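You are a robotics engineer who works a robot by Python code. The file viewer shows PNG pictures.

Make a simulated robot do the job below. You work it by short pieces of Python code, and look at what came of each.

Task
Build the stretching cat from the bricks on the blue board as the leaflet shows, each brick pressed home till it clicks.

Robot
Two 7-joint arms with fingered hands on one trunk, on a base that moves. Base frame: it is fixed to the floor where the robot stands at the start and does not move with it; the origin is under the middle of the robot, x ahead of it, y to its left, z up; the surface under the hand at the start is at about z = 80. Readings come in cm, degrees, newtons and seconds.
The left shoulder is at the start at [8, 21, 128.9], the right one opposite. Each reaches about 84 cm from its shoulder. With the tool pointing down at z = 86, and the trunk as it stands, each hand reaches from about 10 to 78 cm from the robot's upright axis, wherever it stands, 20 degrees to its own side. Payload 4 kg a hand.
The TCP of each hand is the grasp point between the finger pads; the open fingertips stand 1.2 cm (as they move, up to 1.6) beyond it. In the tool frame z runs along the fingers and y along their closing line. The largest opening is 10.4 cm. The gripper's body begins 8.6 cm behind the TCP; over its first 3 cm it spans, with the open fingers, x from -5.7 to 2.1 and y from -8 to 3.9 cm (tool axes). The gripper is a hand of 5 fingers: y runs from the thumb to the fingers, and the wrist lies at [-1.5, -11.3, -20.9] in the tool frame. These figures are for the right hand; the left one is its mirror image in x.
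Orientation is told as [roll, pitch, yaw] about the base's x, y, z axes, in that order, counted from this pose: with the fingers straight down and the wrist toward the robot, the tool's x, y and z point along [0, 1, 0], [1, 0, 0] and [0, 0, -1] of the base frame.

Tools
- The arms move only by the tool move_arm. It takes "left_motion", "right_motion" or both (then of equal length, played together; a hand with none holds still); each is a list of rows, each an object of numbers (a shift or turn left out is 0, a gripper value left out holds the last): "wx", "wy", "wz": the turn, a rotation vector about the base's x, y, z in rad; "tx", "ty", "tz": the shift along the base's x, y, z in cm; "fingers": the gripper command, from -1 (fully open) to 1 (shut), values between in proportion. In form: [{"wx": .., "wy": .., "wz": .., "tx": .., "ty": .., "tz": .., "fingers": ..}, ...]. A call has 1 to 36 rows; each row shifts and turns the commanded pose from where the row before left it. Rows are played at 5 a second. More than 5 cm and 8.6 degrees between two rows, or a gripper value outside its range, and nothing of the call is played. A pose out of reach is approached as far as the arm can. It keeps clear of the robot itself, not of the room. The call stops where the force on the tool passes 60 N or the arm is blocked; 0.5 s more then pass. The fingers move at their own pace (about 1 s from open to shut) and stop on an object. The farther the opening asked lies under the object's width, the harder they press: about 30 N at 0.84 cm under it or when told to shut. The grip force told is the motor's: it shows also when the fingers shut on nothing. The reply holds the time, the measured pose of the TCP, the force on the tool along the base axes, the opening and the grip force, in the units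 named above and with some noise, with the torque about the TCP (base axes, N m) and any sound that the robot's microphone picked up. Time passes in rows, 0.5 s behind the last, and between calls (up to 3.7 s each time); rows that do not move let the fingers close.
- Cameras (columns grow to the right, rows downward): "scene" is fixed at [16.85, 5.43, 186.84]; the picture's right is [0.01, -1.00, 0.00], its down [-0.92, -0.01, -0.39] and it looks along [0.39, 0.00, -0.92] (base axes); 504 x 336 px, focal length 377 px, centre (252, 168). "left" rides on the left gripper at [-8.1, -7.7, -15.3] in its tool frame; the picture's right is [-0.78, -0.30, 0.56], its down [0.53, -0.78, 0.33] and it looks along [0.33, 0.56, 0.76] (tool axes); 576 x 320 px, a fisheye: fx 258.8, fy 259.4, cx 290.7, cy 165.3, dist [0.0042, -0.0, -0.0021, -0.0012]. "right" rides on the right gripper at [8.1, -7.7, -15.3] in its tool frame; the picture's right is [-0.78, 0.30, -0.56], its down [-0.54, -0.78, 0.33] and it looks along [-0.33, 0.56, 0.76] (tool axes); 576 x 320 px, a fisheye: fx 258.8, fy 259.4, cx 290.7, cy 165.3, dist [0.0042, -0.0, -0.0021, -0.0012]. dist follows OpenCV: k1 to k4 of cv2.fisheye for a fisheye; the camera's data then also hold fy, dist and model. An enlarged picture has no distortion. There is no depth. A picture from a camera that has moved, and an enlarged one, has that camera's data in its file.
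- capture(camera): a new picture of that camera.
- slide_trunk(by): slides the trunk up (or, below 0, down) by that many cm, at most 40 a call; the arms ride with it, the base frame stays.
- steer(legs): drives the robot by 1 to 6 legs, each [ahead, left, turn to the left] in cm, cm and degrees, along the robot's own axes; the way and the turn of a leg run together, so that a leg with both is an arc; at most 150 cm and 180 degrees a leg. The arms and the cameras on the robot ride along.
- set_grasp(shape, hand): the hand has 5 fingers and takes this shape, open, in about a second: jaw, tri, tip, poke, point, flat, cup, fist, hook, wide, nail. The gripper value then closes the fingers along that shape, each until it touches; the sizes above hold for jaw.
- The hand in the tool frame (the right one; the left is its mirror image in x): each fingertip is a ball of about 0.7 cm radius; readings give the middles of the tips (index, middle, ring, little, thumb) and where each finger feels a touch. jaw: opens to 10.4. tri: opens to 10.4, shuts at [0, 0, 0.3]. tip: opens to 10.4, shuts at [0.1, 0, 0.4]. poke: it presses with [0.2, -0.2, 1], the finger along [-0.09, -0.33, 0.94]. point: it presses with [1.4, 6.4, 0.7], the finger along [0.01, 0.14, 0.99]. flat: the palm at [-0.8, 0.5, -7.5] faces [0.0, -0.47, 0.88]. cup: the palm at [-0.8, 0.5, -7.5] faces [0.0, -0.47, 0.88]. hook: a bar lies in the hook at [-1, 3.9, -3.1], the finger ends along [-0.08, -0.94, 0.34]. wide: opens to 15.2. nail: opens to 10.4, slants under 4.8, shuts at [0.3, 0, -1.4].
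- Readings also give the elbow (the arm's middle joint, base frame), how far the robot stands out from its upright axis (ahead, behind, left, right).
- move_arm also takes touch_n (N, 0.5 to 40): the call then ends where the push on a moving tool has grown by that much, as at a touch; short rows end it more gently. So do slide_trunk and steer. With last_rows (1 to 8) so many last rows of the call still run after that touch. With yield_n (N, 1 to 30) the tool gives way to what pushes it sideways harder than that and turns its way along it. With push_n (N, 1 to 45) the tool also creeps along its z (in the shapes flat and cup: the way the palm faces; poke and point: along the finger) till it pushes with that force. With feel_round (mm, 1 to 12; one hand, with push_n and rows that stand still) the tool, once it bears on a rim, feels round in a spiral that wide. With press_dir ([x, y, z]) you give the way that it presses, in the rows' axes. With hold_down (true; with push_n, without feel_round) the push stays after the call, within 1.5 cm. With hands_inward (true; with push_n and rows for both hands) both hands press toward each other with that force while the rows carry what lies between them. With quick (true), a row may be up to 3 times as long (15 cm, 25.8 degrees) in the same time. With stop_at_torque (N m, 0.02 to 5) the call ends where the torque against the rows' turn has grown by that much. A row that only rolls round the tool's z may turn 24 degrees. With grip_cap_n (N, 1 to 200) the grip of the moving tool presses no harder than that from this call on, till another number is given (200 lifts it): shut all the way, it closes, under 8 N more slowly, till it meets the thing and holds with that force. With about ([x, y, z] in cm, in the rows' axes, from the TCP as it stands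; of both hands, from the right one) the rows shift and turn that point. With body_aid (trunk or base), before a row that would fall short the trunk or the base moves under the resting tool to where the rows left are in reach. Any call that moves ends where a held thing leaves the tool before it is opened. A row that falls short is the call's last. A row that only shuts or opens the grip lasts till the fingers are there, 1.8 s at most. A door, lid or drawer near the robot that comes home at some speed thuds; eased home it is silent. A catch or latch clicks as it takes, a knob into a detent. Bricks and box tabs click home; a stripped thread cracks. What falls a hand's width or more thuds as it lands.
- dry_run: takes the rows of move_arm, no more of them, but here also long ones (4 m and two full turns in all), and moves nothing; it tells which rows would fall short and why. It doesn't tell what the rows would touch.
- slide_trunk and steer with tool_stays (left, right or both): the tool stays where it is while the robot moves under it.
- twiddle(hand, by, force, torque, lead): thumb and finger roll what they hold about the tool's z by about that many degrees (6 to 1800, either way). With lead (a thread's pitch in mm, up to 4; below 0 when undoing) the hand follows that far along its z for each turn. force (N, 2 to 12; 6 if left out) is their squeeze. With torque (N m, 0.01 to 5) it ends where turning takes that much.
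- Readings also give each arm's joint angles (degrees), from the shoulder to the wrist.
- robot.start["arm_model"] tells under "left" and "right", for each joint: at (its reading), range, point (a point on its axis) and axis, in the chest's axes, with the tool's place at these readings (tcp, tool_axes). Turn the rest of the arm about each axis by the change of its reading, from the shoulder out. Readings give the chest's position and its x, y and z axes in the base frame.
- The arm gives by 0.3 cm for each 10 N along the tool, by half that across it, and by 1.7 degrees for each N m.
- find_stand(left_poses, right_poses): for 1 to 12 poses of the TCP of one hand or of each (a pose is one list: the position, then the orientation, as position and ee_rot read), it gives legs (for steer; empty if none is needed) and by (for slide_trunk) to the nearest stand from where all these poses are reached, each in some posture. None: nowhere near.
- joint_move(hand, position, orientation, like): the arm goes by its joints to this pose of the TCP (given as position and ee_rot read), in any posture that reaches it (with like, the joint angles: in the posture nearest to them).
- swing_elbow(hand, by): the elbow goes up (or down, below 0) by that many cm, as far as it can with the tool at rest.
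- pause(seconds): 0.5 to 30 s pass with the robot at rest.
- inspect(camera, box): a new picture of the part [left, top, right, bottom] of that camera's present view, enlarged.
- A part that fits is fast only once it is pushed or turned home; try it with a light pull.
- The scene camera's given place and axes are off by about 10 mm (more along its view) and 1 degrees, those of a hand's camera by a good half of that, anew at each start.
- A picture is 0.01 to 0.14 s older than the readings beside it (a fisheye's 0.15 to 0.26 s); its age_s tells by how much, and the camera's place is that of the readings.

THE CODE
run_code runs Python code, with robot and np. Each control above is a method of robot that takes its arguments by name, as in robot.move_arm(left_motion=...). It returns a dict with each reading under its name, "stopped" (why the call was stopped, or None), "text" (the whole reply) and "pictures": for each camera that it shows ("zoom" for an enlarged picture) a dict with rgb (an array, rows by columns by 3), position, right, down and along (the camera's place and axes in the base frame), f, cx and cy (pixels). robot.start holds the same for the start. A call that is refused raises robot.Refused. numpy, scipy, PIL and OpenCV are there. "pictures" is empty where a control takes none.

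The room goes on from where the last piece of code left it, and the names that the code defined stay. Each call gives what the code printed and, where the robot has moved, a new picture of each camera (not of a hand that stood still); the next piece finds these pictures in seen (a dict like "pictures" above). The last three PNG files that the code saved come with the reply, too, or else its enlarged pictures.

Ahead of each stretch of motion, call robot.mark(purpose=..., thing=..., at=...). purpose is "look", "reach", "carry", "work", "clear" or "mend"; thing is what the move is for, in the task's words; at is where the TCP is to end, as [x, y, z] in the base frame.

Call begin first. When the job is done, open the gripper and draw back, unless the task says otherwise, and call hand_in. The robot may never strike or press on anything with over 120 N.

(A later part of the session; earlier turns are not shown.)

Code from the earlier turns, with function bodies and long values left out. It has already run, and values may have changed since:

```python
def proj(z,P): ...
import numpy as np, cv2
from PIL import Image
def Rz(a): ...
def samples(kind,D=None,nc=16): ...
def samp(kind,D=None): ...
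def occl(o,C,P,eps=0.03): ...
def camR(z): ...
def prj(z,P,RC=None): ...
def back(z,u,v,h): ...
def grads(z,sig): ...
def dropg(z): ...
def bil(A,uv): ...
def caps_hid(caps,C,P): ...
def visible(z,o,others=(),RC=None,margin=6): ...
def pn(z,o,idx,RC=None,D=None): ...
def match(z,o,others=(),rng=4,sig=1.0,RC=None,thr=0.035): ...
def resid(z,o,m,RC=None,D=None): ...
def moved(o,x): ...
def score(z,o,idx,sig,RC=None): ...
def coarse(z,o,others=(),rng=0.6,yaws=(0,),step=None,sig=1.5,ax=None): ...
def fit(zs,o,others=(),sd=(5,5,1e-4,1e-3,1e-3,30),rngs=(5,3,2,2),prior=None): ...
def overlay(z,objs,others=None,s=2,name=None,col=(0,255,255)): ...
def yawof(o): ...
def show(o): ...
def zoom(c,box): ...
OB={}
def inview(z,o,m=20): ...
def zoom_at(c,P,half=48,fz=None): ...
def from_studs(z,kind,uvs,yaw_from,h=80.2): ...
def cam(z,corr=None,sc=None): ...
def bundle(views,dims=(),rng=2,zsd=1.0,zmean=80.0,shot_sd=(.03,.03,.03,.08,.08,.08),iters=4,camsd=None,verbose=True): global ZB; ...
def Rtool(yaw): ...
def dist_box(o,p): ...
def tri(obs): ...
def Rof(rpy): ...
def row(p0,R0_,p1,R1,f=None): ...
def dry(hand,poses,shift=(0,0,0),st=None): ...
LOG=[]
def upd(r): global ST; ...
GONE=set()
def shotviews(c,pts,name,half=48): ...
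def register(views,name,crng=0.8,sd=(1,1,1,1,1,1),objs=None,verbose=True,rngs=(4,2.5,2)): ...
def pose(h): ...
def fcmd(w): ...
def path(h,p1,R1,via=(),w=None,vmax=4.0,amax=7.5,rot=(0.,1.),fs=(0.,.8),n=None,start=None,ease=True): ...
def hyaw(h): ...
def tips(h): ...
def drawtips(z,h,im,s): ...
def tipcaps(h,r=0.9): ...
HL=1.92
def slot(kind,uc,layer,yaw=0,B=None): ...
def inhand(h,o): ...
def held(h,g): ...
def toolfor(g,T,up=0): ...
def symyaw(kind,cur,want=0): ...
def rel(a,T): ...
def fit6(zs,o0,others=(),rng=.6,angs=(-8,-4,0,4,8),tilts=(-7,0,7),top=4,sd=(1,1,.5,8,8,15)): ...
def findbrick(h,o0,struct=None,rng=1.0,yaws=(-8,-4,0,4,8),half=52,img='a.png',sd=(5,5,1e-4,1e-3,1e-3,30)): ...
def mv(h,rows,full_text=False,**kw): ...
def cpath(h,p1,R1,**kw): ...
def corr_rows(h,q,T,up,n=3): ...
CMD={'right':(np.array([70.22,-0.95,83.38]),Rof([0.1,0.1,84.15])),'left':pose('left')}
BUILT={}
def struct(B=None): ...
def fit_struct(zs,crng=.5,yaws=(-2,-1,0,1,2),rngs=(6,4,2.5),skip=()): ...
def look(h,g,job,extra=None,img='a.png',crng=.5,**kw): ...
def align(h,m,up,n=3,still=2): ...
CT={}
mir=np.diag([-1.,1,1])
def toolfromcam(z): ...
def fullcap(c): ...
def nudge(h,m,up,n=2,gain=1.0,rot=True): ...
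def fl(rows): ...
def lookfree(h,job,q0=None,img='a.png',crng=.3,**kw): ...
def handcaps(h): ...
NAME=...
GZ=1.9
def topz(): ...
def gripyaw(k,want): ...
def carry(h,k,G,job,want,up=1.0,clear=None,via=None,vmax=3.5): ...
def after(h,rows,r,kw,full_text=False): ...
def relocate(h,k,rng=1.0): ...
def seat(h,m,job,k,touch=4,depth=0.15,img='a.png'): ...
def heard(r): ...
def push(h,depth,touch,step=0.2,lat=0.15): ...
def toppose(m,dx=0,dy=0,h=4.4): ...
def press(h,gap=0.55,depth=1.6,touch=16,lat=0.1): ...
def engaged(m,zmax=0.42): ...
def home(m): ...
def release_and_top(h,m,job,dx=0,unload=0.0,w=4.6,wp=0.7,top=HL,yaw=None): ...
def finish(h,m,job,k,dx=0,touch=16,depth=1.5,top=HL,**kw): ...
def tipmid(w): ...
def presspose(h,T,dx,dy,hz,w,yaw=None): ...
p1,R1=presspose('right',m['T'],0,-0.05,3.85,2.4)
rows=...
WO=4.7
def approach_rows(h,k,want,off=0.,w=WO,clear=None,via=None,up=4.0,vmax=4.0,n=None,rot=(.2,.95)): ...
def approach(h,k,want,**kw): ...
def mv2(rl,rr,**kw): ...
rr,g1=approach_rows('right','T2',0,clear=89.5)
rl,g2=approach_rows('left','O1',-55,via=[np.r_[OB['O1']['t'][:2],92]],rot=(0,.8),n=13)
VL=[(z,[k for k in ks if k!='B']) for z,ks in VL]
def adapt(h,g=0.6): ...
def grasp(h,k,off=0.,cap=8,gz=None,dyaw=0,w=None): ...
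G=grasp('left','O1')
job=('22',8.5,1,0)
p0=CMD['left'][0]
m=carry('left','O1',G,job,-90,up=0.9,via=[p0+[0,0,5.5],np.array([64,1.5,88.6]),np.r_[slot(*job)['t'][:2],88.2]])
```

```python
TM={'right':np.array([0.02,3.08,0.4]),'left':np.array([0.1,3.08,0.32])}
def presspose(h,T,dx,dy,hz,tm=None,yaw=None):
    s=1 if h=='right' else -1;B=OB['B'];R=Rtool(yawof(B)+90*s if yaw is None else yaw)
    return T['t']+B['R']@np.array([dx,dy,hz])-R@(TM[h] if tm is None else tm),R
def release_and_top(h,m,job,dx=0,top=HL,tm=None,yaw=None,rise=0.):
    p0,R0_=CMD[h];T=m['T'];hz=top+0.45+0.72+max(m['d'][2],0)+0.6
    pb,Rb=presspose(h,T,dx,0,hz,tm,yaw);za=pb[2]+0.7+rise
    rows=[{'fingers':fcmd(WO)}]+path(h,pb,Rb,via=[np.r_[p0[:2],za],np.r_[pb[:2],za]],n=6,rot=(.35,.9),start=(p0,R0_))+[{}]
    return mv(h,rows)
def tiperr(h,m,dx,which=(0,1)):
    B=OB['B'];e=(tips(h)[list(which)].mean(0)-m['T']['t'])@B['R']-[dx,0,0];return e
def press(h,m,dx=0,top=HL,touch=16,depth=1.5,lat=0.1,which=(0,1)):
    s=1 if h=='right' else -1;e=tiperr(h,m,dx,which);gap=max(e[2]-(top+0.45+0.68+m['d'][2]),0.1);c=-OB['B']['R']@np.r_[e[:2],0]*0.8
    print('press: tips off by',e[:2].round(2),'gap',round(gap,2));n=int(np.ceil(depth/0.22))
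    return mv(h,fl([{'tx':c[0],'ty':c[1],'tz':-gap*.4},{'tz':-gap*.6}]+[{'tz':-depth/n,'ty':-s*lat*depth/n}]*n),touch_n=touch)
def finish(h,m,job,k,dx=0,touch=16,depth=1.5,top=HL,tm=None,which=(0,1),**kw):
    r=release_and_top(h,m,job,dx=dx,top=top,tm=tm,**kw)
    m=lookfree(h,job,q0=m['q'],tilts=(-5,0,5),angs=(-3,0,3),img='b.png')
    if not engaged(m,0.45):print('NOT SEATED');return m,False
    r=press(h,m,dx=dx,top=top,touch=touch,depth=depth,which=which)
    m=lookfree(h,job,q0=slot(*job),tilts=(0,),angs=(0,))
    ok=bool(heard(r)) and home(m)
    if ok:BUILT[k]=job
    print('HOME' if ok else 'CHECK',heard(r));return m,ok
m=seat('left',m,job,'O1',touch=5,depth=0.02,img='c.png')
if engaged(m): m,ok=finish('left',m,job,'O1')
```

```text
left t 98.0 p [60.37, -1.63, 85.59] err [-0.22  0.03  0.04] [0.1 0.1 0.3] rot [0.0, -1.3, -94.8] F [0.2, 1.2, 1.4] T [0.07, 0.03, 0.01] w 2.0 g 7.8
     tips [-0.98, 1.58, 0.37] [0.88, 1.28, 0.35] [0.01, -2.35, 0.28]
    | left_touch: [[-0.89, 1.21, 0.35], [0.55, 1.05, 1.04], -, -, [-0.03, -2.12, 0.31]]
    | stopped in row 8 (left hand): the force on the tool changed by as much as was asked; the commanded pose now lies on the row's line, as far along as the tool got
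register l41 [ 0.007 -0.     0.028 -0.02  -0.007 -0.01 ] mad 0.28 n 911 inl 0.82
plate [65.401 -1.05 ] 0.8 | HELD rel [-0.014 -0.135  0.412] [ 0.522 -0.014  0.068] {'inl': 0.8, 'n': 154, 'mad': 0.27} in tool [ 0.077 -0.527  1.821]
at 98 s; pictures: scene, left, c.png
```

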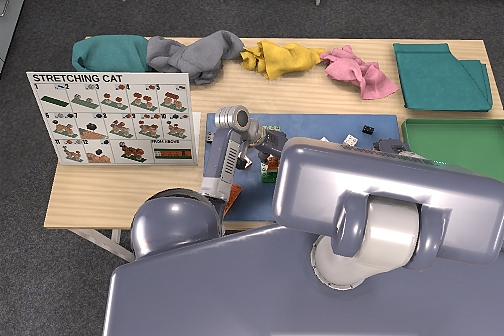

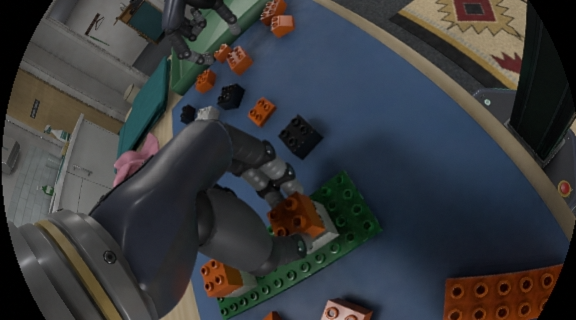

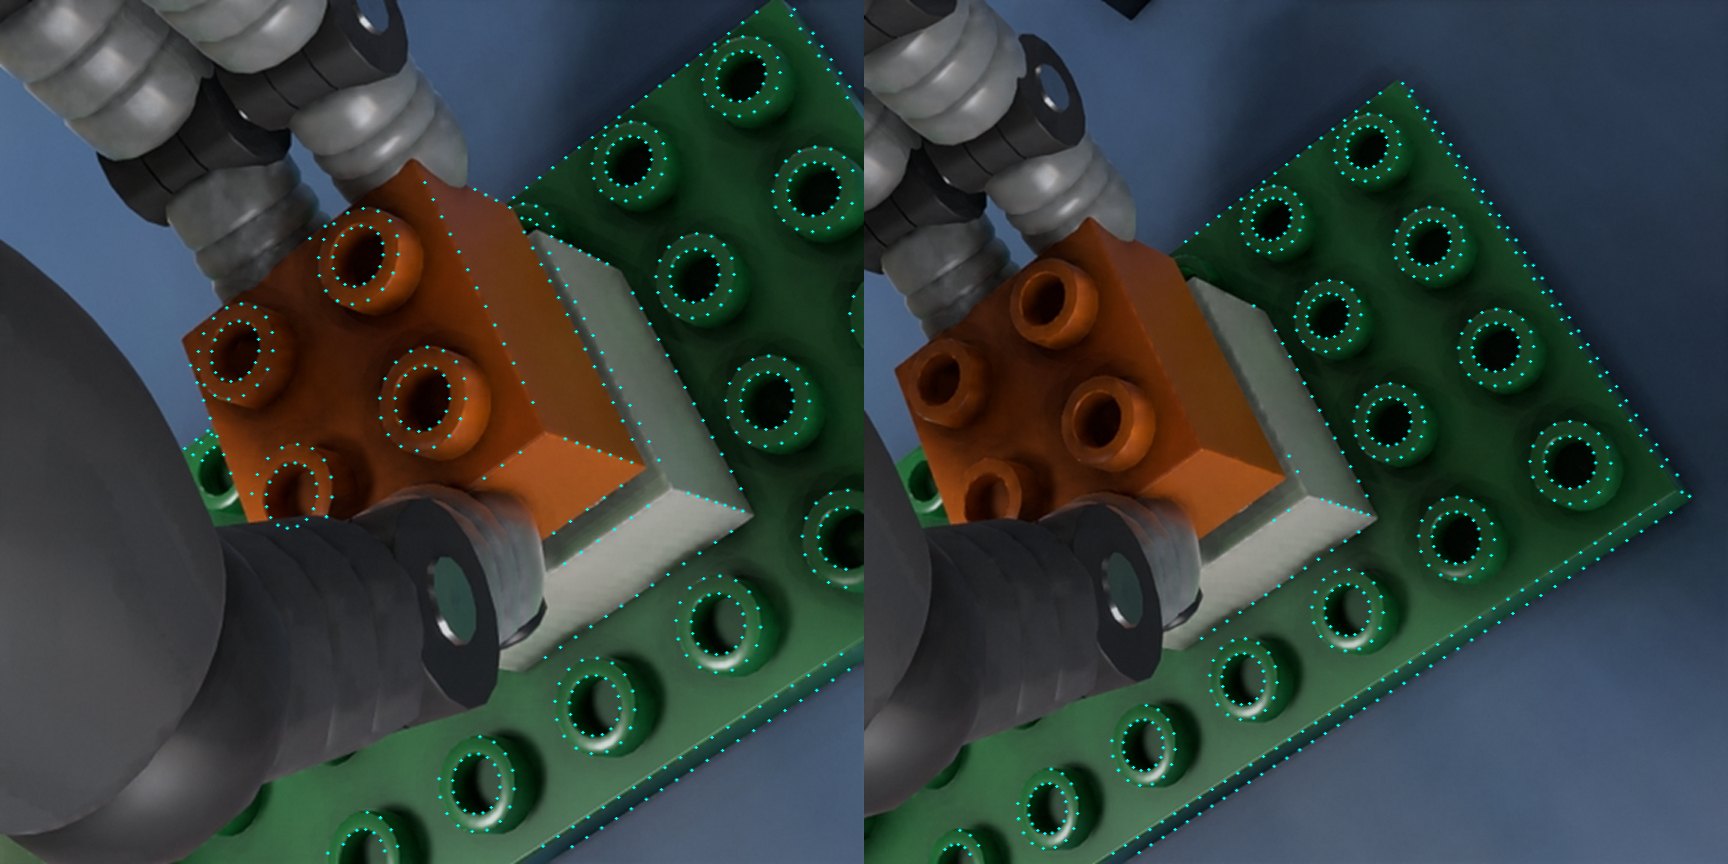

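```python
def reseat(h,m,job,touch=5,img='c.png',gain=1.1):
    rows=nudge(h,m,m['d'][2]+0.04,n=2,gain=gain)+[{}]+[{'tz':-0.12}]*4+[{}]
    r=mv(h,fl(rows),touch_n=touch)
    return look(h,m['g'],job,crng=.3,tilts=(0,),angs=(-3,0,3),img=img)
m=reseat('left',m,job)
if engaged(m): m,ok=finish('left',m,job,'O1')
```

```text
left t 100.0 p [60.36, -1.41, 85.51] err [-0.24  0.09  0.05] [0.4 0.4 0.3] rot [-0.2, -1.6, -94.8] F [-0.3, 0.0, 1.5] T [0.03, 0.0, 0.02] w 2.01 g 8.3
     tips [-0.98, 1.58, 0.37] [0.88, 1.28, 0.35] [0.01, -2.35, 0.28]
    | left_touch: [[-0.92, 1.18, 0.3], [0.59, 1.01, 1.01], -, -, [0.04, -2.1, 0.3]]
    | stopped in row 8 (left hand): the force on the tool changed by as much as was asked; the commanded pose now lies on the row's line, as far along as the tool got
register l42 [-0.017 -0.021 -0.059 -0.012  0.018  0.042] mad 0.31 n 884 inl 0.84
plate [65.383 -0.973] 0.57 | HELD rel [ 0.007 -0.004  0.301] [ 0.098  0.181 -0.063] {'inl': 0.74, 'n': 152, 'mad': 0.25} in tool [ 0.08  -0.518  1.832]
  left t 102.6 p [60.44, 2.23, 87.59] err [-0.03  0.19  0.01] [-0.1  0.2  0. ] rot [-0.2, -0.1, -89.4] F [-0.6, 0.0, 0.1] T [-0.02, -0.02, -0.01] w 4.73 g 0.0
     tips [-0.9, 2.96, 0.36] [0.96, 3.06, 0.46] [0.07, -3.22, 0.3]
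register l43 [-0.001 -0.029 -0.209  0.02  -0.058  0.036] mad 0.23 n 1363 inl 0.8
plate [65.385 -0.79 ] 0.71 | HELD rel [ 0.018 -0.01   0.293] [ 0.201  0.119 -0.047] {'inl': 0.88, 'n': 146, 'mad': 0.29} in tool [0.17  3.049 4.084]
   tips on brick [[-1.05, 0.09, 4.02], [0.81, -0.01, 3.92], [-0.07, 6.27, 4.06]]
press: tips off by [-0.11  0.04] gap 0.62
  left t 105.0 p [60.45, 2.04, 86.71] err [-0.11 -0.01  0.17] [-0.8 -0.2  0.1] rot [0.2, -0.8, -89.3] F [-0.9, 1.2, 5.7] T [-0.12, -0.01, 0.03] w 4.69 g 0.1
     tips [-0.89, 3.06, 0.41] [0.96, 3.06, 0.46] [0.07, -3.22, 0.3]
    | left_touch: [[-0.64, 3.33, 1.03], [0.88, 3.23, 1.02], -, -, -]
    | heard: click
    | stopped in row 9 (left hand): the force on the tool changed by as much as was asked; the commanded pose now lies on the row's line, as far along as the tool got
register l44 [ 0.011  0.079  0.098  0.144 -0.011 -0.09 ] mad 0.28 n 1314 inl 0.81
plate [65.449 -1.017] 0.9 | HELD rel [ 0.013 -0.012 -0.006] [0.321 0.267 0.101] {'inl': 0.76, 'n': 126, 'mad': 0.35} in tool [-0.039  3.108  3.447]
   tips on brick [[-0.85, 0.09, 3.03], [1.0, 0.08, 2.98], [0.12, 6.37, 3.04]]
HOME ['heard: click']
at 105 s; pictures: scene, left, c.png, b.png, a.png
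```

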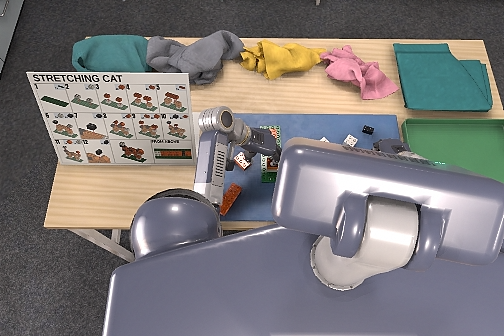

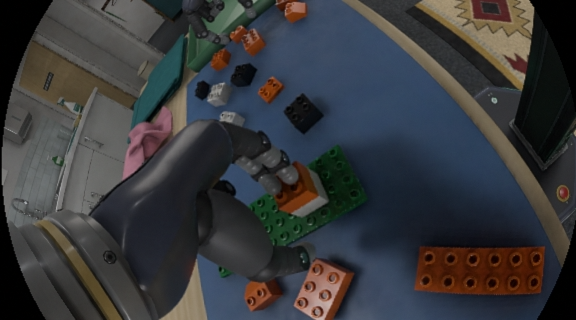

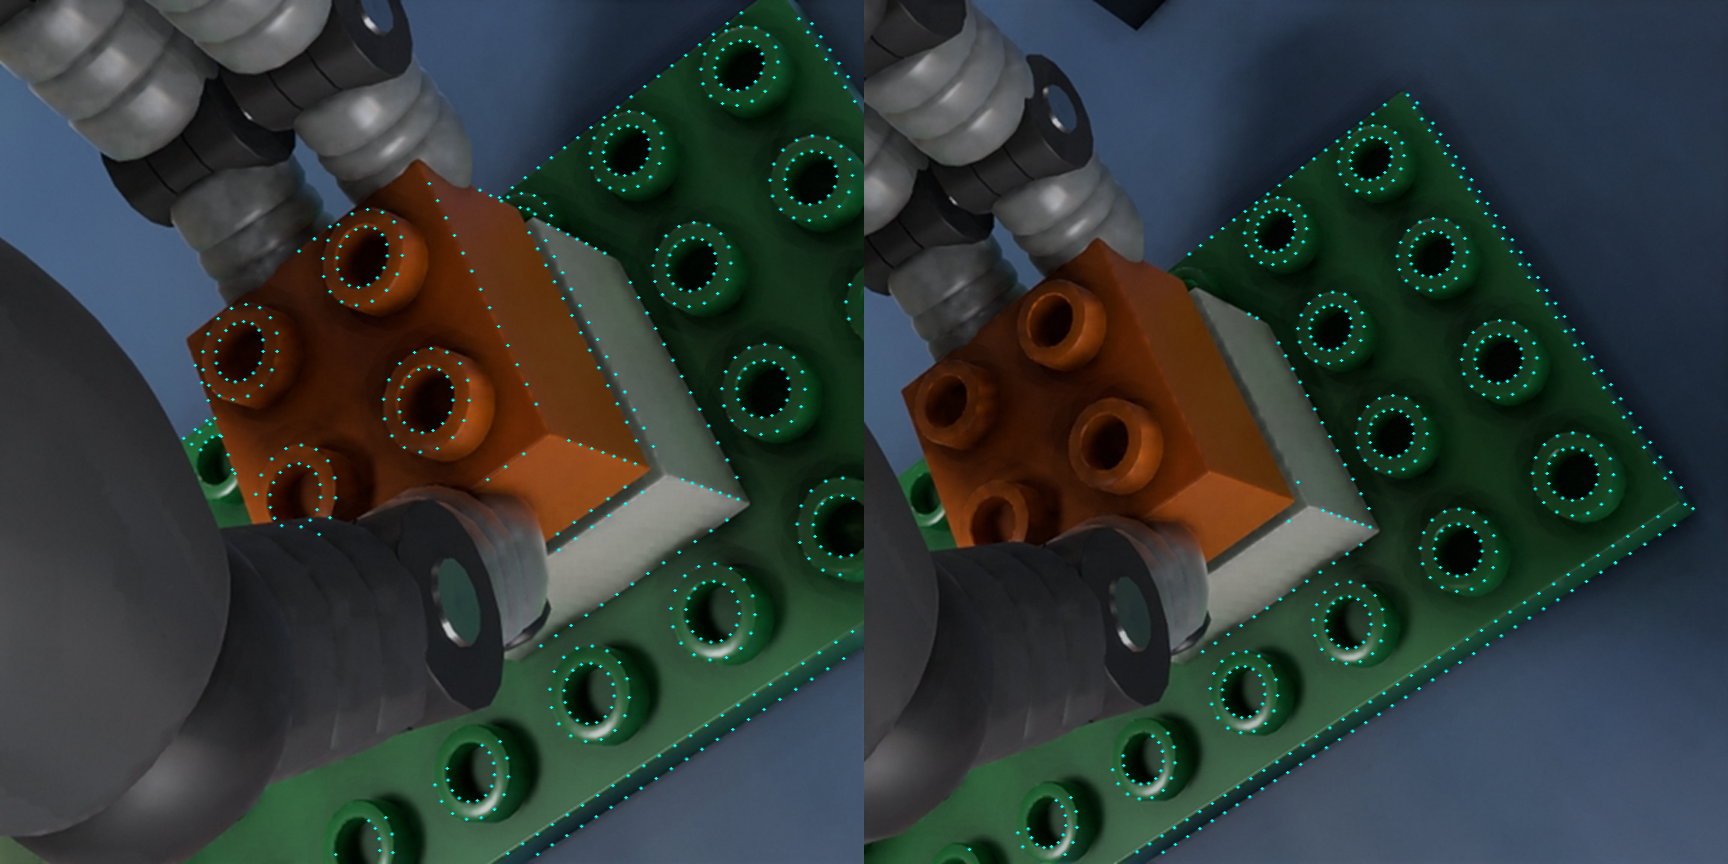

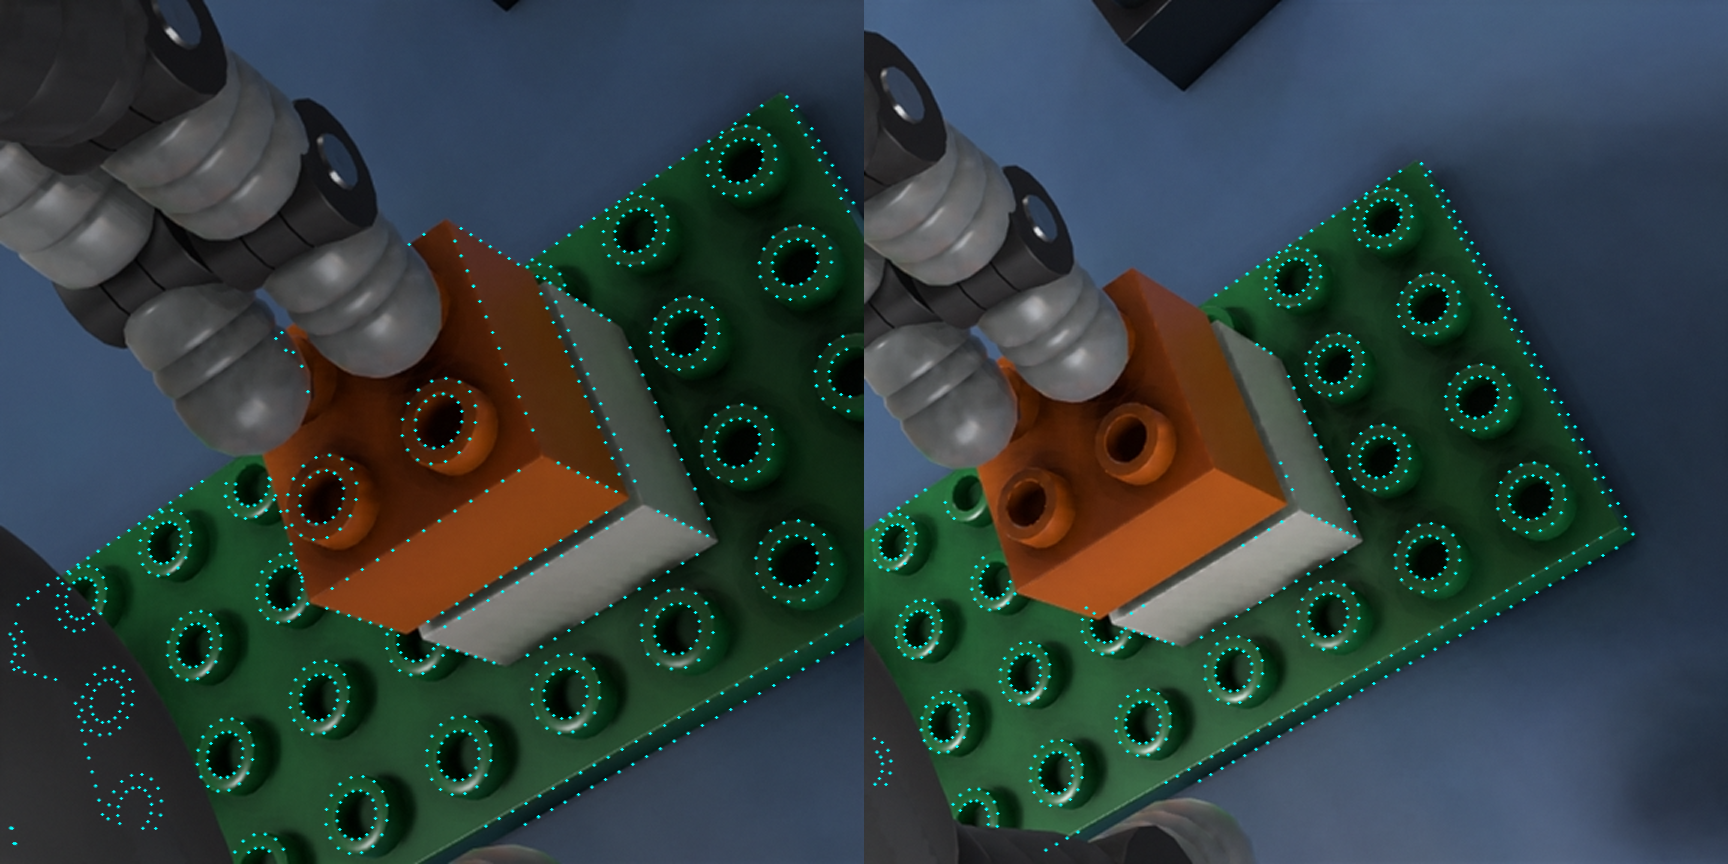

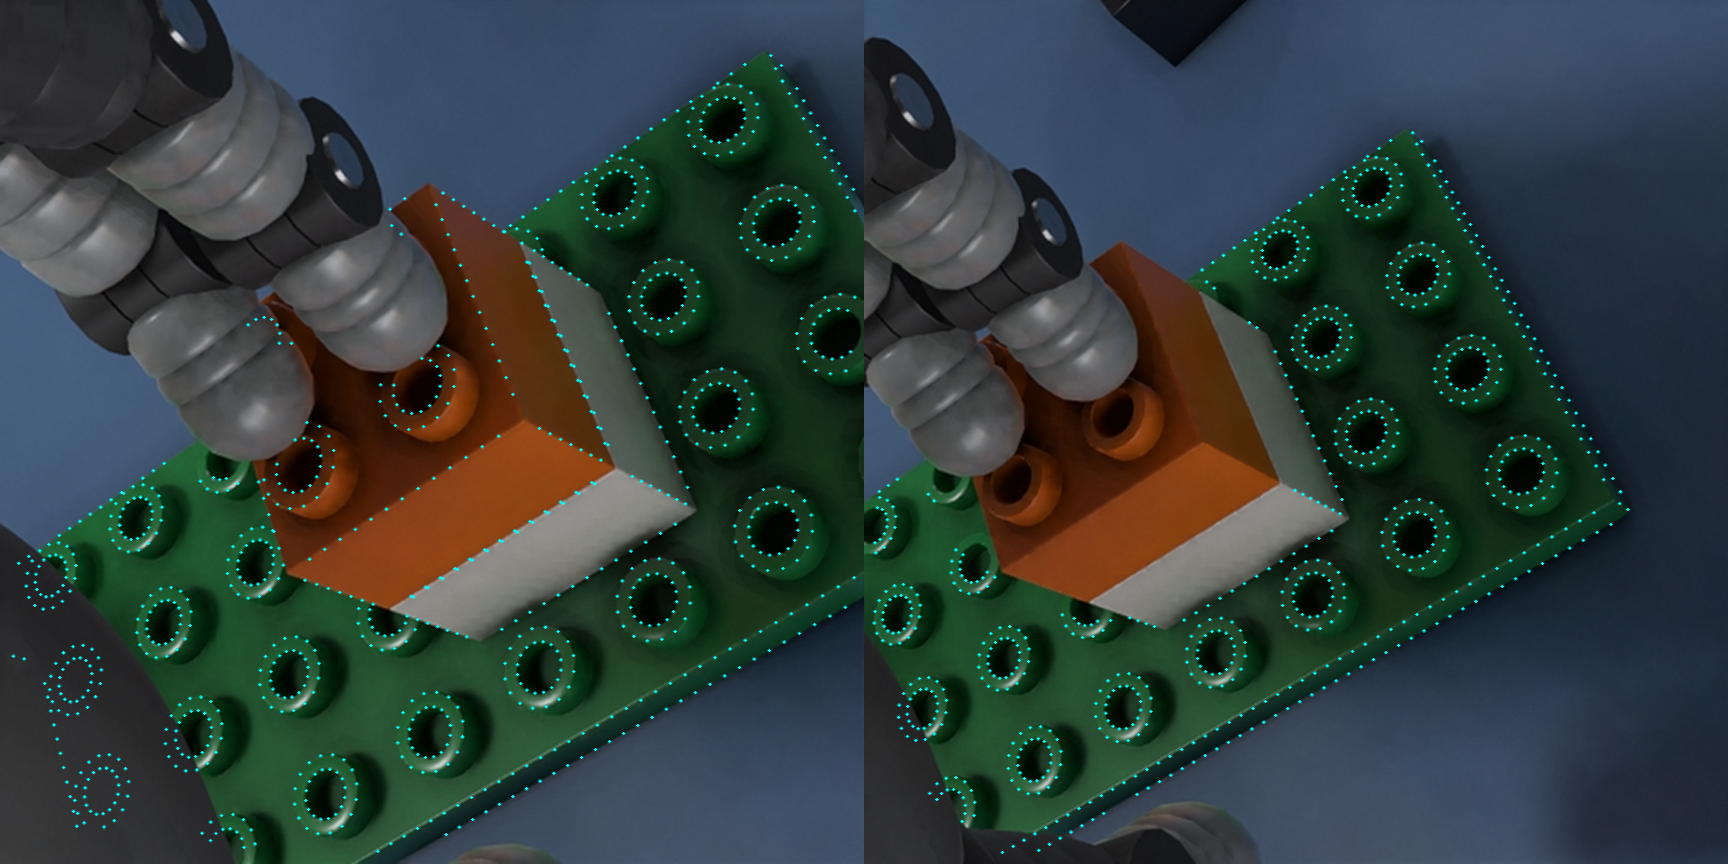

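```python
SHEET=[]
_look=look
def look(h,g,job,img='a.png',**kw):
    m=_look(h,g,job,img='tmp_view.jpg',**kw);im=np.array(Image.open('tmp_view.jpg'));SHEET.append(cv2.resize(im[:,:im.shape[1]//2],(520,520),interpolation=cv2.INTER_AREA));sheet();return m
def sheet(): Image.fromarray(np.hstack(SHEET[-3:])).save('a.png')
_findbrick=findbrick
def findbrick(h,o0,img=None,**kw):
    q,info,z=_findbrick(h,o0,img=None,**kw);SHEET.append(cv2.resize(overlay(z,[q],s=1.5),(520,520),interpolation=cv2.INTER_AREA));sheet();return q,info,z
def carry(h,k,G,job,want,up=0.9,clear=None,via=None,vmax=3.5):
    T=slot(*job);cur=yawof(held(h,G))+want-hyaw(h);T=dict(T,R=T['R']@Rz(symyaw(G['kind'],cur-yawof(T))))
    p1,R1=toolfor(G,T,up);p0=CMD[h][0];zc=clear or p1[2]+2.2
    if via is None: via=[np.r_[p0[:2],max(p0[2]+4.0,zc-2.5)],np.r_[(p0[:2]+p1[:2])/2,zc+.5],np.r_[p1[:2],zc]]
    robot.mark(purpose='carry',thing=NAME[k[0]],at=toolfor(G,T)[0].tolist())
    rows=cpath(h,p1,R1,via=via,rot=(.15,.85),vmax=vmax)
    r=mv(h,rows+[{},{},{}])
    return look(h,G,job,crng=.5,tilts=(-4,0,4),angs=(-6,-3,0,3,6))
SHEET.clear()
ok=approach('left','T1',-50,off=-0.7,clear=89.5,via=[np.r_[CMD['left'][0][:2],89.3],np.r_[OB['T1']['t'][:2],89.0]])
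if ok:
    adapt('left',.4)
    G=grasp('left','T1',off=-0.7)
    job=('23',8,2,0)
    m=carry('left','T1',G,job,-90)
```

```text
left t 107.2 p [61.88, 7.31, 86.71] err [-0.03  0.    0.05] [0.1 0.2 0.2] rot [-0.1, 0.2, -47.1] F [-0.1, 0.1, 0.2] T [-0.01, -0.02, 0.03] w 4.72 g 0.1
     tips [-0.89, 3.06, 0.41] [0.96, 3.06, 0.46] [0.07, -3.22, 0.3]
found 23 t=[62.331  7.542 80.763] rpy=[ 0.    0.   43.33] 0.6 {'inl': 0.78, 'n': 269, 'mad': 0.44}
moved by [-0.09 -0.24 -0.  ] 0.6
  left t 110.2 p [61.75, 7.25, 82.48] err [-0.14  0.02 -0.18] [ 0.   0.3 -0. ] rot [-0.2, 0.2, -46.7] F [-0.7, -0.3, 0.0] T [-0.01, -0.01, -0.03] w 2.78 g 8.2
     tips [-0.93, 1.97, 0.44] [0.84, 2.01, 0.48] [0.0, -2.18, 0.33]
    | left_mean force: [0.15, -0.15, 0.2]
    | left_touch: [[-0.77, 1.55, 0.32], [0.79, 1.53, 0.4], -, -, [-0.06, -1.7, 0.31]]
  left t 113.1 p [60.71, -1.44, 87.88] err [-0.05  0.03 -0.08] [-0.1  0.5  0.3] rot [-0.5, -0.1, -88.8] F [-0.6, -0.5, -1.0] T [-0.02, 0.02, 0.0] w 2.78 g 7.7
     tips [-0.93, 1.97, 0.44] [0.89, 2.01, 0.45] [0.0, -2.18, 0.33]
    | left_mean force: [-0.16, 0.25, -0.13]
    | left_touch: [[-0.87, 1.53, 0.39], [0.89, 1.51, 0.33], -, -, [-0.03, -1.73, 0.33]]
register l45 [ 0.096  0.032 -0.024  0.083 -0.235  0.019] mad 0.37 n 1035 inl 0.84
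plate [65.419 -0.997] 0.87 | HELD rel [ 0.031 -0.191  0.948] [ 0.536 -0.978  0.549] {'inl': 0.78, 'n': 190, 'mad': 0.26} in tool [ 0.732 -0.121  1.709]
at 113 s; pictures: scene, left, a.png
```

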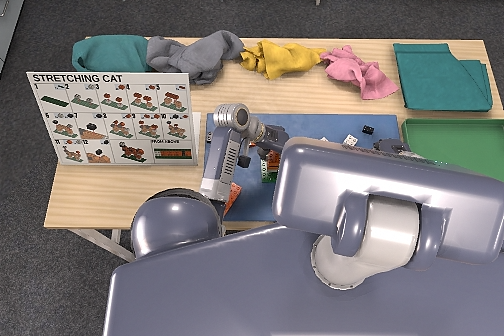

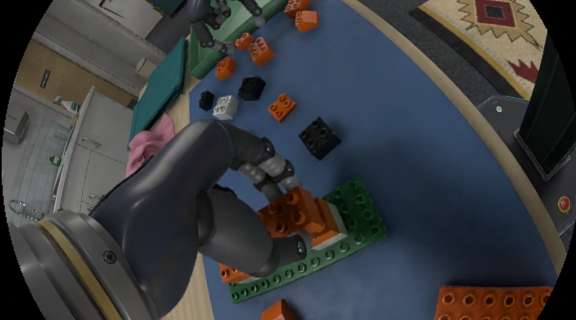

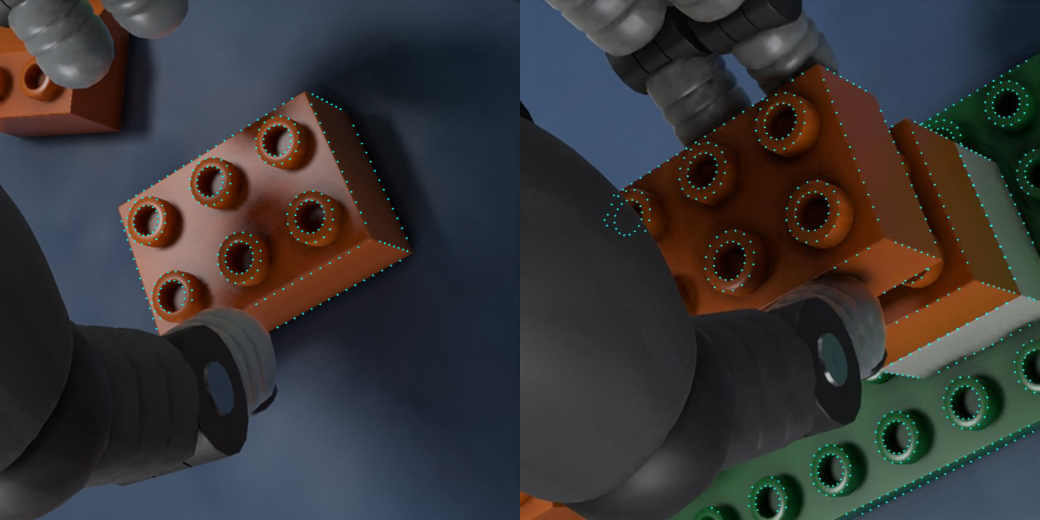

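```python
def place(h,m,job,k,touch_seat=5,tries=2,**kw):
    SHEET.clear()
    m=seat(h,m,job,k,touch=touch_seat,depth=0.02)
    for i in range(tries):
        if engaged(m) or m['info']['inl']<.55 or np.hypot(*m['d'][:2])>.45:break
        m=reseat(h,m,job,touch=touch_seat)
    if not engaged(m):print('NOT ENGAGED');return m,False
    return finish(h,m,job,k,**kw)
m,ok=place('left',m,job,'T1',dx=-0.8)
```

```text
left t 115.3 p [60.63, -1.01, 87.09] err [-0.12  0.25  0.04] [0.  0.3 0.3] rot [-1.3, -0.5, -89.3] F [0.2, 0.0, 1.3] T [0.02, 0.02, -0.01] w 2.87 g 8.0
     tips [-0.91, 1.83, 0.34] [0.89, 1.95, 0.31] [0.01, -2.33, 0.32]
    | left_touch: [[-0.92, 1.45, 0.29], [0.95, 1.34, 0.26], -, -, [0.01, -1.77, 0.28]]
    | stopped in row 8 (left hand): the force on the tool changed by as much as was asked; the commanded pose now lies on the row's line, as far along as the tool got
register l46 [ 0.054  0.042  0.022  0.076 -0.125 -0.031] mad 0.34 n 906 inl 0.81
plate [65.53  -0.853] 0.65 | HELD rel [-0.002  0.001  0.315] [-0.641  0.535 -0.113] {'inl': 0.74, 'n': 185, 'mad': 0.25} in tool [ 0.749 -0.152  1.661]
  left t 117.9 p [60.5, 2.37, 89.81] err [-0.09  0.2   0.21] [-0.2  0.3  0. ] rot [-0.3, -0.2, -89.3] F [-0.1, 0.0, -0.6] T [0.01, 0.04, 0.01] w 4.71 g 0.0
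     tips [-0.89, 3.01, 0.38] [0.9, 3.04, 0.39] [-0.01, -3.16, 0.34]
register l47 [ 0.02   0.017 -0.154  0.091 -0.094 -0.013] mad 0.32 n 1276 inl 0.81
plate [65.416 -0.903] 0.66 | HELD rel [ 0.007 -0.006  0.304] [-0.368  0.409 -0.024] {'inl': 0.83, 'n': 199, 'mad': 0.25} in tool [0.918 3.325 4.23 ]
   tips on brick [[-1.79, 0.32, 4.16], [-0.0, 0.29, 4.14], [-0.92, 6.49, 4.17]]
press: tips off by [-0.09  0.3 ] gap 0.8
  left t 120.3 p [60.78, 2.15, 88.66] err [0.12 0.19 0.1 ] [-1.  -0.1  0.3] rot [0.1, -1.0, -89.0] F [1.7, 1.6, 3.0] T [-0.08, 0.0, 0.04] w 4.66 g 0.1
     tips [-0.83, 3.13, 0.34] [0.89, 3.03, 0.51] [-0.01, -3.16, 0.34]
    | left_touch: [[-0.87, 3.42, 1.01], [0.76, 3.32, 1.01], -, -, -]
    | heard: click
    | stopped in row 9 (left hand): the force on the tool changed by as much as was asked; the commanded pose now lies on the row's line, as far along as the tool got
register l48 [ 0.008  0.079 -0.06   0.19  -0.046 -0.07 ] mad 0.27 n 1221 inl 0.81
plate [65.393 -0.935] 0.61 | HELD rel [ 0.012 -0.008 -0.004] [ 0.488 -0.168  0.19 ] {'inl': 0.74, 'n': 180, 'mad': 0.34} in tool [0.5   3.026 3.411]
   tips on brick [[-1.32, -0.05, 3.07], [0.4, 0.05, 2.9], [-0.54, 6.24, 2.93]]
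HOME ['heard: click']
at 120 s; pictures: scene, left, a.png
```

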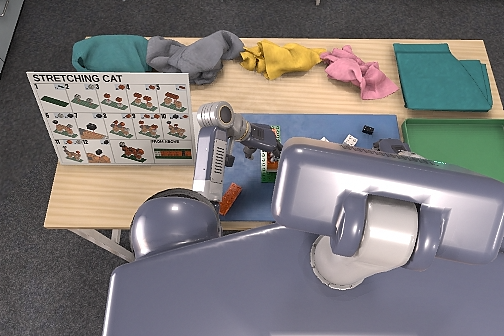

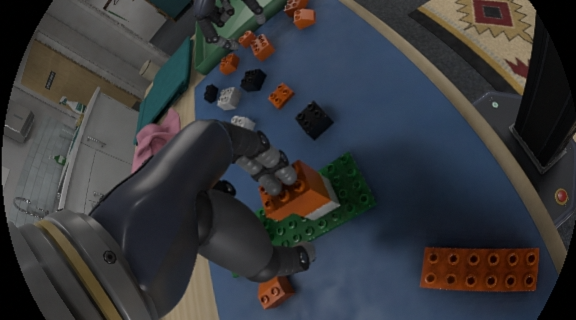

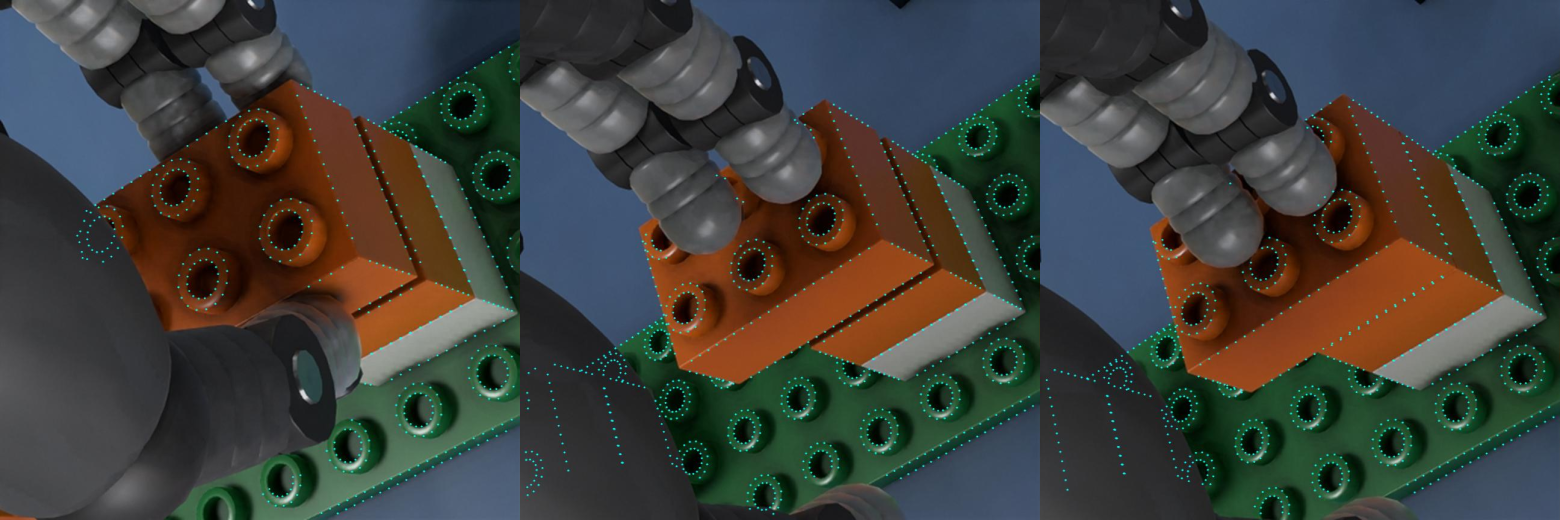

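```python
SHEET.clear()
rows,g=approach_rows('left','L',-120,clear=91.0)
print(robot.dry_run(left_motion=rows)['text'][:200])
okL=approach('left','L',-120,clear=91.0);adapt('left',.4)
ok=relocate('right','T2')
if ok:
    G=grasp('right','T2',off=-0.7)
    job=('23',3,2,0)
    m=carry('right','T2',G,job,90)
```

```text
every row is in reach
left fingertips at the last pose, as now bent (base frame): [[48.0, 9.8, 86.2], [49.4, 8.9, 86.1], [52.8, 11.3, 92.0], [53.8, 10.8, 92.7], [52.0, 14.8, 86.3]]
  left t 122.9 p [50.38, 11.93, 86.62] err [ 0.04  0.02 -0.04] [-0.1  0.4  0.5] rot [-0.3, -0.3, -121.4] F [0.2, -0.1, -0.5] T [-0.02, 0.01, 0.0] w 4.75 g 0.0
     tips [-0.91, 3.07, 0.44] [0.98, 3.03, 0.4] [-0.01, -3.16, 0.34]
found 26 t=[50.323 11.745 80.763] rpy=[ -0.    -0.   -31.89] 0.57 {'inl': 0.85, 'n': 486, 'mad': 0.51}
moved by [-0.02 -0.17  0.  ] 0.0
found 23 t=[ 59.941 -32.211  80.763] rpy=[-0.    0.   91.21] 0.67 {'inl': 0.89, 'n': 291, 'mad': 0.42}
moved by [ 0.04 -0.09  0.  ] -0.0
  right t 125.5 p [59.98, -32.6, 82.71] err [0.05 0.25 0.05] [0.1 0.  0.1] rot [0.1, 0.0, 1.3] F [0.0, 0.1, -0.3] T [0.0, 0.03, 0.01] w 2.92 g 8.3
     tips [0.81, 2.12, 0.47] [-0.89, 1.97, 0.38] [-0.08, -2.35, 0.32]
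    | right_mean force: [0.1, -0.07, 0.37]
    | right_touch: [[0.91, 1.51, 0.43], [-0.83, 1.38, 0.41], -, -, [0.08, -1.76, 0.25]]
  right t 130.8 p [70.14, -0.37, 87.86] err [ 0.05  0.14 -0.1 ] [-0.   0.1 -0.2] rot [0.1, 0.0, 90.4] F [-0.3, 0.7, -0.8] T [0.01, 0.02, 0.0] w 2.75 g 7.9
     tips [0.89, 2.17, 0.4] [-0.76, 2.0, 0.39] [0.07, -2.16, 0.33]
    | right_mean force: [0.17, -0.11, -0.26]
    | right_touch: [[0.88, 1.45, 0.46], [-0.81, 1.5, 0.37], -, -, [-0.03, -1.7, 0.29]]
register r49 [-0.066 -0.044  0.05  -0.136  0.127 -0.079] mad 0.36 n 1203 inl 0.85
plate [65.369 -0.956] 0.74 | HELD rel [-0.027 -0.365  0.721] [ 0.17   0.768 -3.494] {'inl': 0.91, 'n': 275, 'mad': 0.21} in tool [ 0.736 -0.161  1.805]
at 131 s; pictures: scene, right, left, a.png
```

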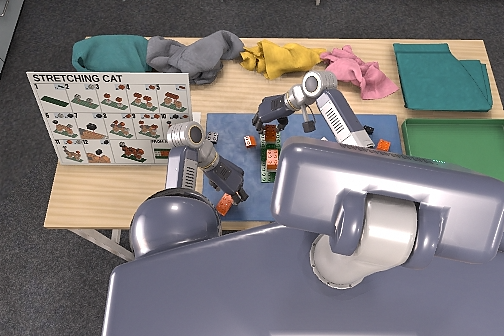

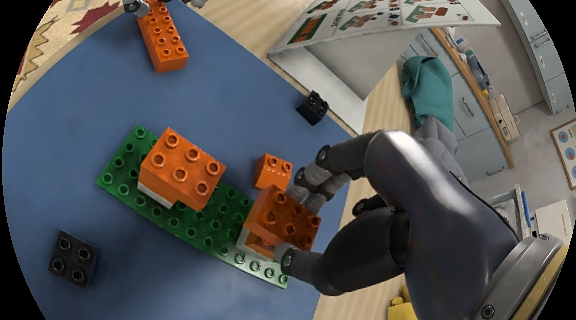

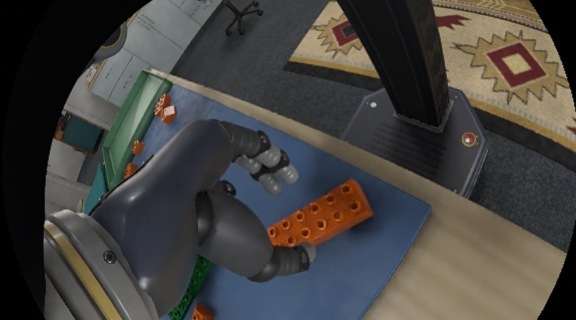

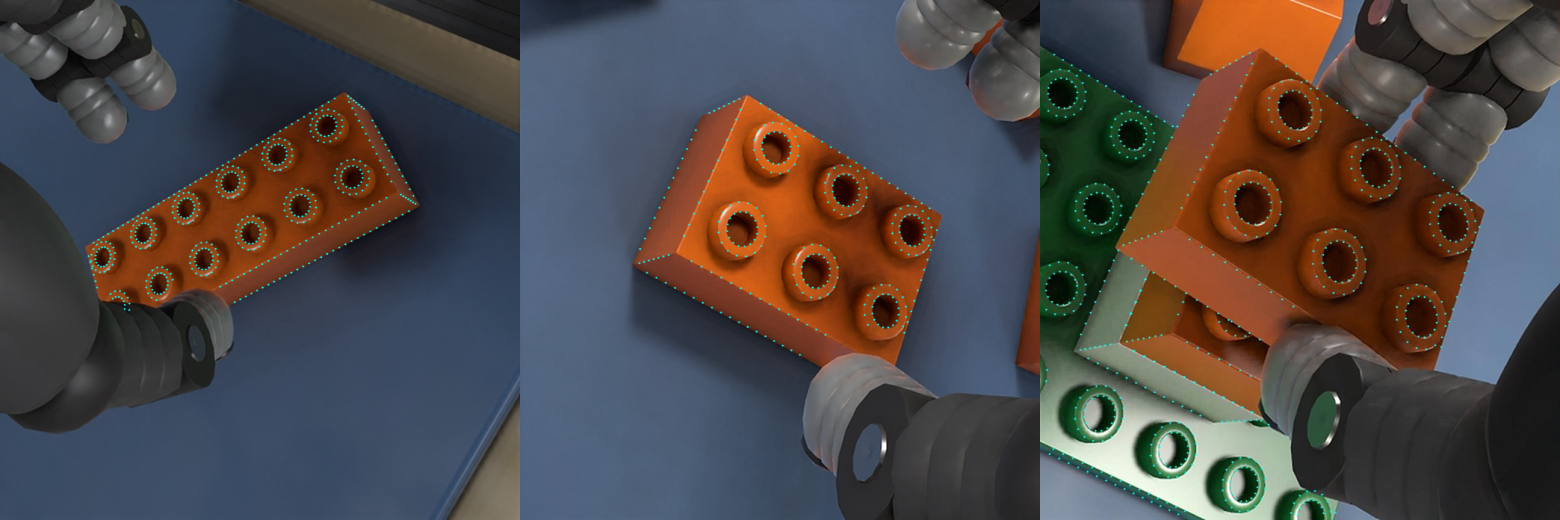

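```python
m,ok=place('right',m,job,'T2',dx=0.8)
```

```text
right t 133.0 p [70.11, -0.57, 87.45] err [0.03 0.26 0.04] [-0.3  0.4 -0.1] rot [1.2, 0.0, 94.0] F [-0.2, 0.3, 1.4] T [0.02, -0.03, 0.03] w 2.84 g 8.7
     tips [0.9, 2.0, 0.43] [-0.93, 1.88, 0.38] [0.07, -2.16, 0.33]
    | right_touch: [[0.92, 1.58, 0.4], [-0.87, 1.36, 0.51], -, -, [-0.02, -1.7, 0.28]]
    | stopped in row 8 (right hand): the force on the tool changed by as much as was asked; the commanded pose now lies on the row's line, as far along as the tool got
register r50 [-0.081 -0.035  0.114 -0.155  0.127 -0.067] mad 0.36 n 1142 inl 0.87
plate [65.343 -0.935] 0.83 | HELD rel [0.005 0.023 0.345] [ 0.1    0.077 -0.08 ] {'inl': 0.91, 'n': 268, 'mad': 0.22} in tool [ 0.736 -0.196  1.78 ]
  right t 135.6 p [70.45, -3.84, 89.88] err [0.26 0.14 0.1 ] [-0.   0.6  0.1] rot [0.6, 0.0, 90.9] F [0.0, 0.4, 0.4] T [-0.02, 0.01, -0.03] w 4.75 g 0.0
     tips [0.88, 2.97, 0.37] [-0.84, 3.02, 0.39] [-0.03, -3.22, 0.29]
register r51 [-0.056 -0.045 -0.131 -0.03   0.178 -0.09 ] mad 0.32 n 1437 inl 0.88
plate [65.376 -0.958] 0.95 | HELD rel [-0.003  0.013  0.325] [ 0.232  0.078 -0.111] {'inl': 0.85, 'n': 223, 'mad': 0.21} in tool [0.83  2.904 4.303]
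   tips on brick [[0.03, -0.06, 4.26], [-1.69, -0.11, 4.23], [-0.9, 6.13, 4.34]]
press: tips off by [0.05 0.09] gap 0.87
  right t 138.2 p [70.38, -3.9, 88.54] err [0.23 0.2  0.12] [ 0.9 -0.1 -0. ] rot [-0.1, -0.9, 90.8] F [1.4, -0.4, 4.7] T [0.13, -0.02, -0.02] w 4.66 g 0.0
     tips [0.8, 3.12, 0.45] [-0.75, 3.23, 0.59] [-0.03, -3.22, 0.29]
    | right_touch: [[0.79, 3.33, 1.02], [-0.87, 3.17, 0.98], -, -, -]
    | heard: click
    | stopped in row 9 (right hand): the force on the tool changed by as much as was asked; the commanded pose now lies on the row's line, as far along as the tool got
register r52 [-0.1    0.067  0.011  0.136  0.237  0.085] mad 0.33 n 1339 inl 0.88
plate [65.469 -1.054] 0.79 | HELD rel [0.008 0.005 0.001] [-0.327  0.006 -0.095] {'inl': 0.69, 'n': 184, 'mad': 0.27} in tool [0.933 2.953 3.309]
   tips on brick [[0.13, 0.12, 2.86], [1.68, 0.23, 2.73], [0.95, -6.22, 2.92]]
HOME ['heard: click']
at 138 s; pictures: scene, right, a.png
```

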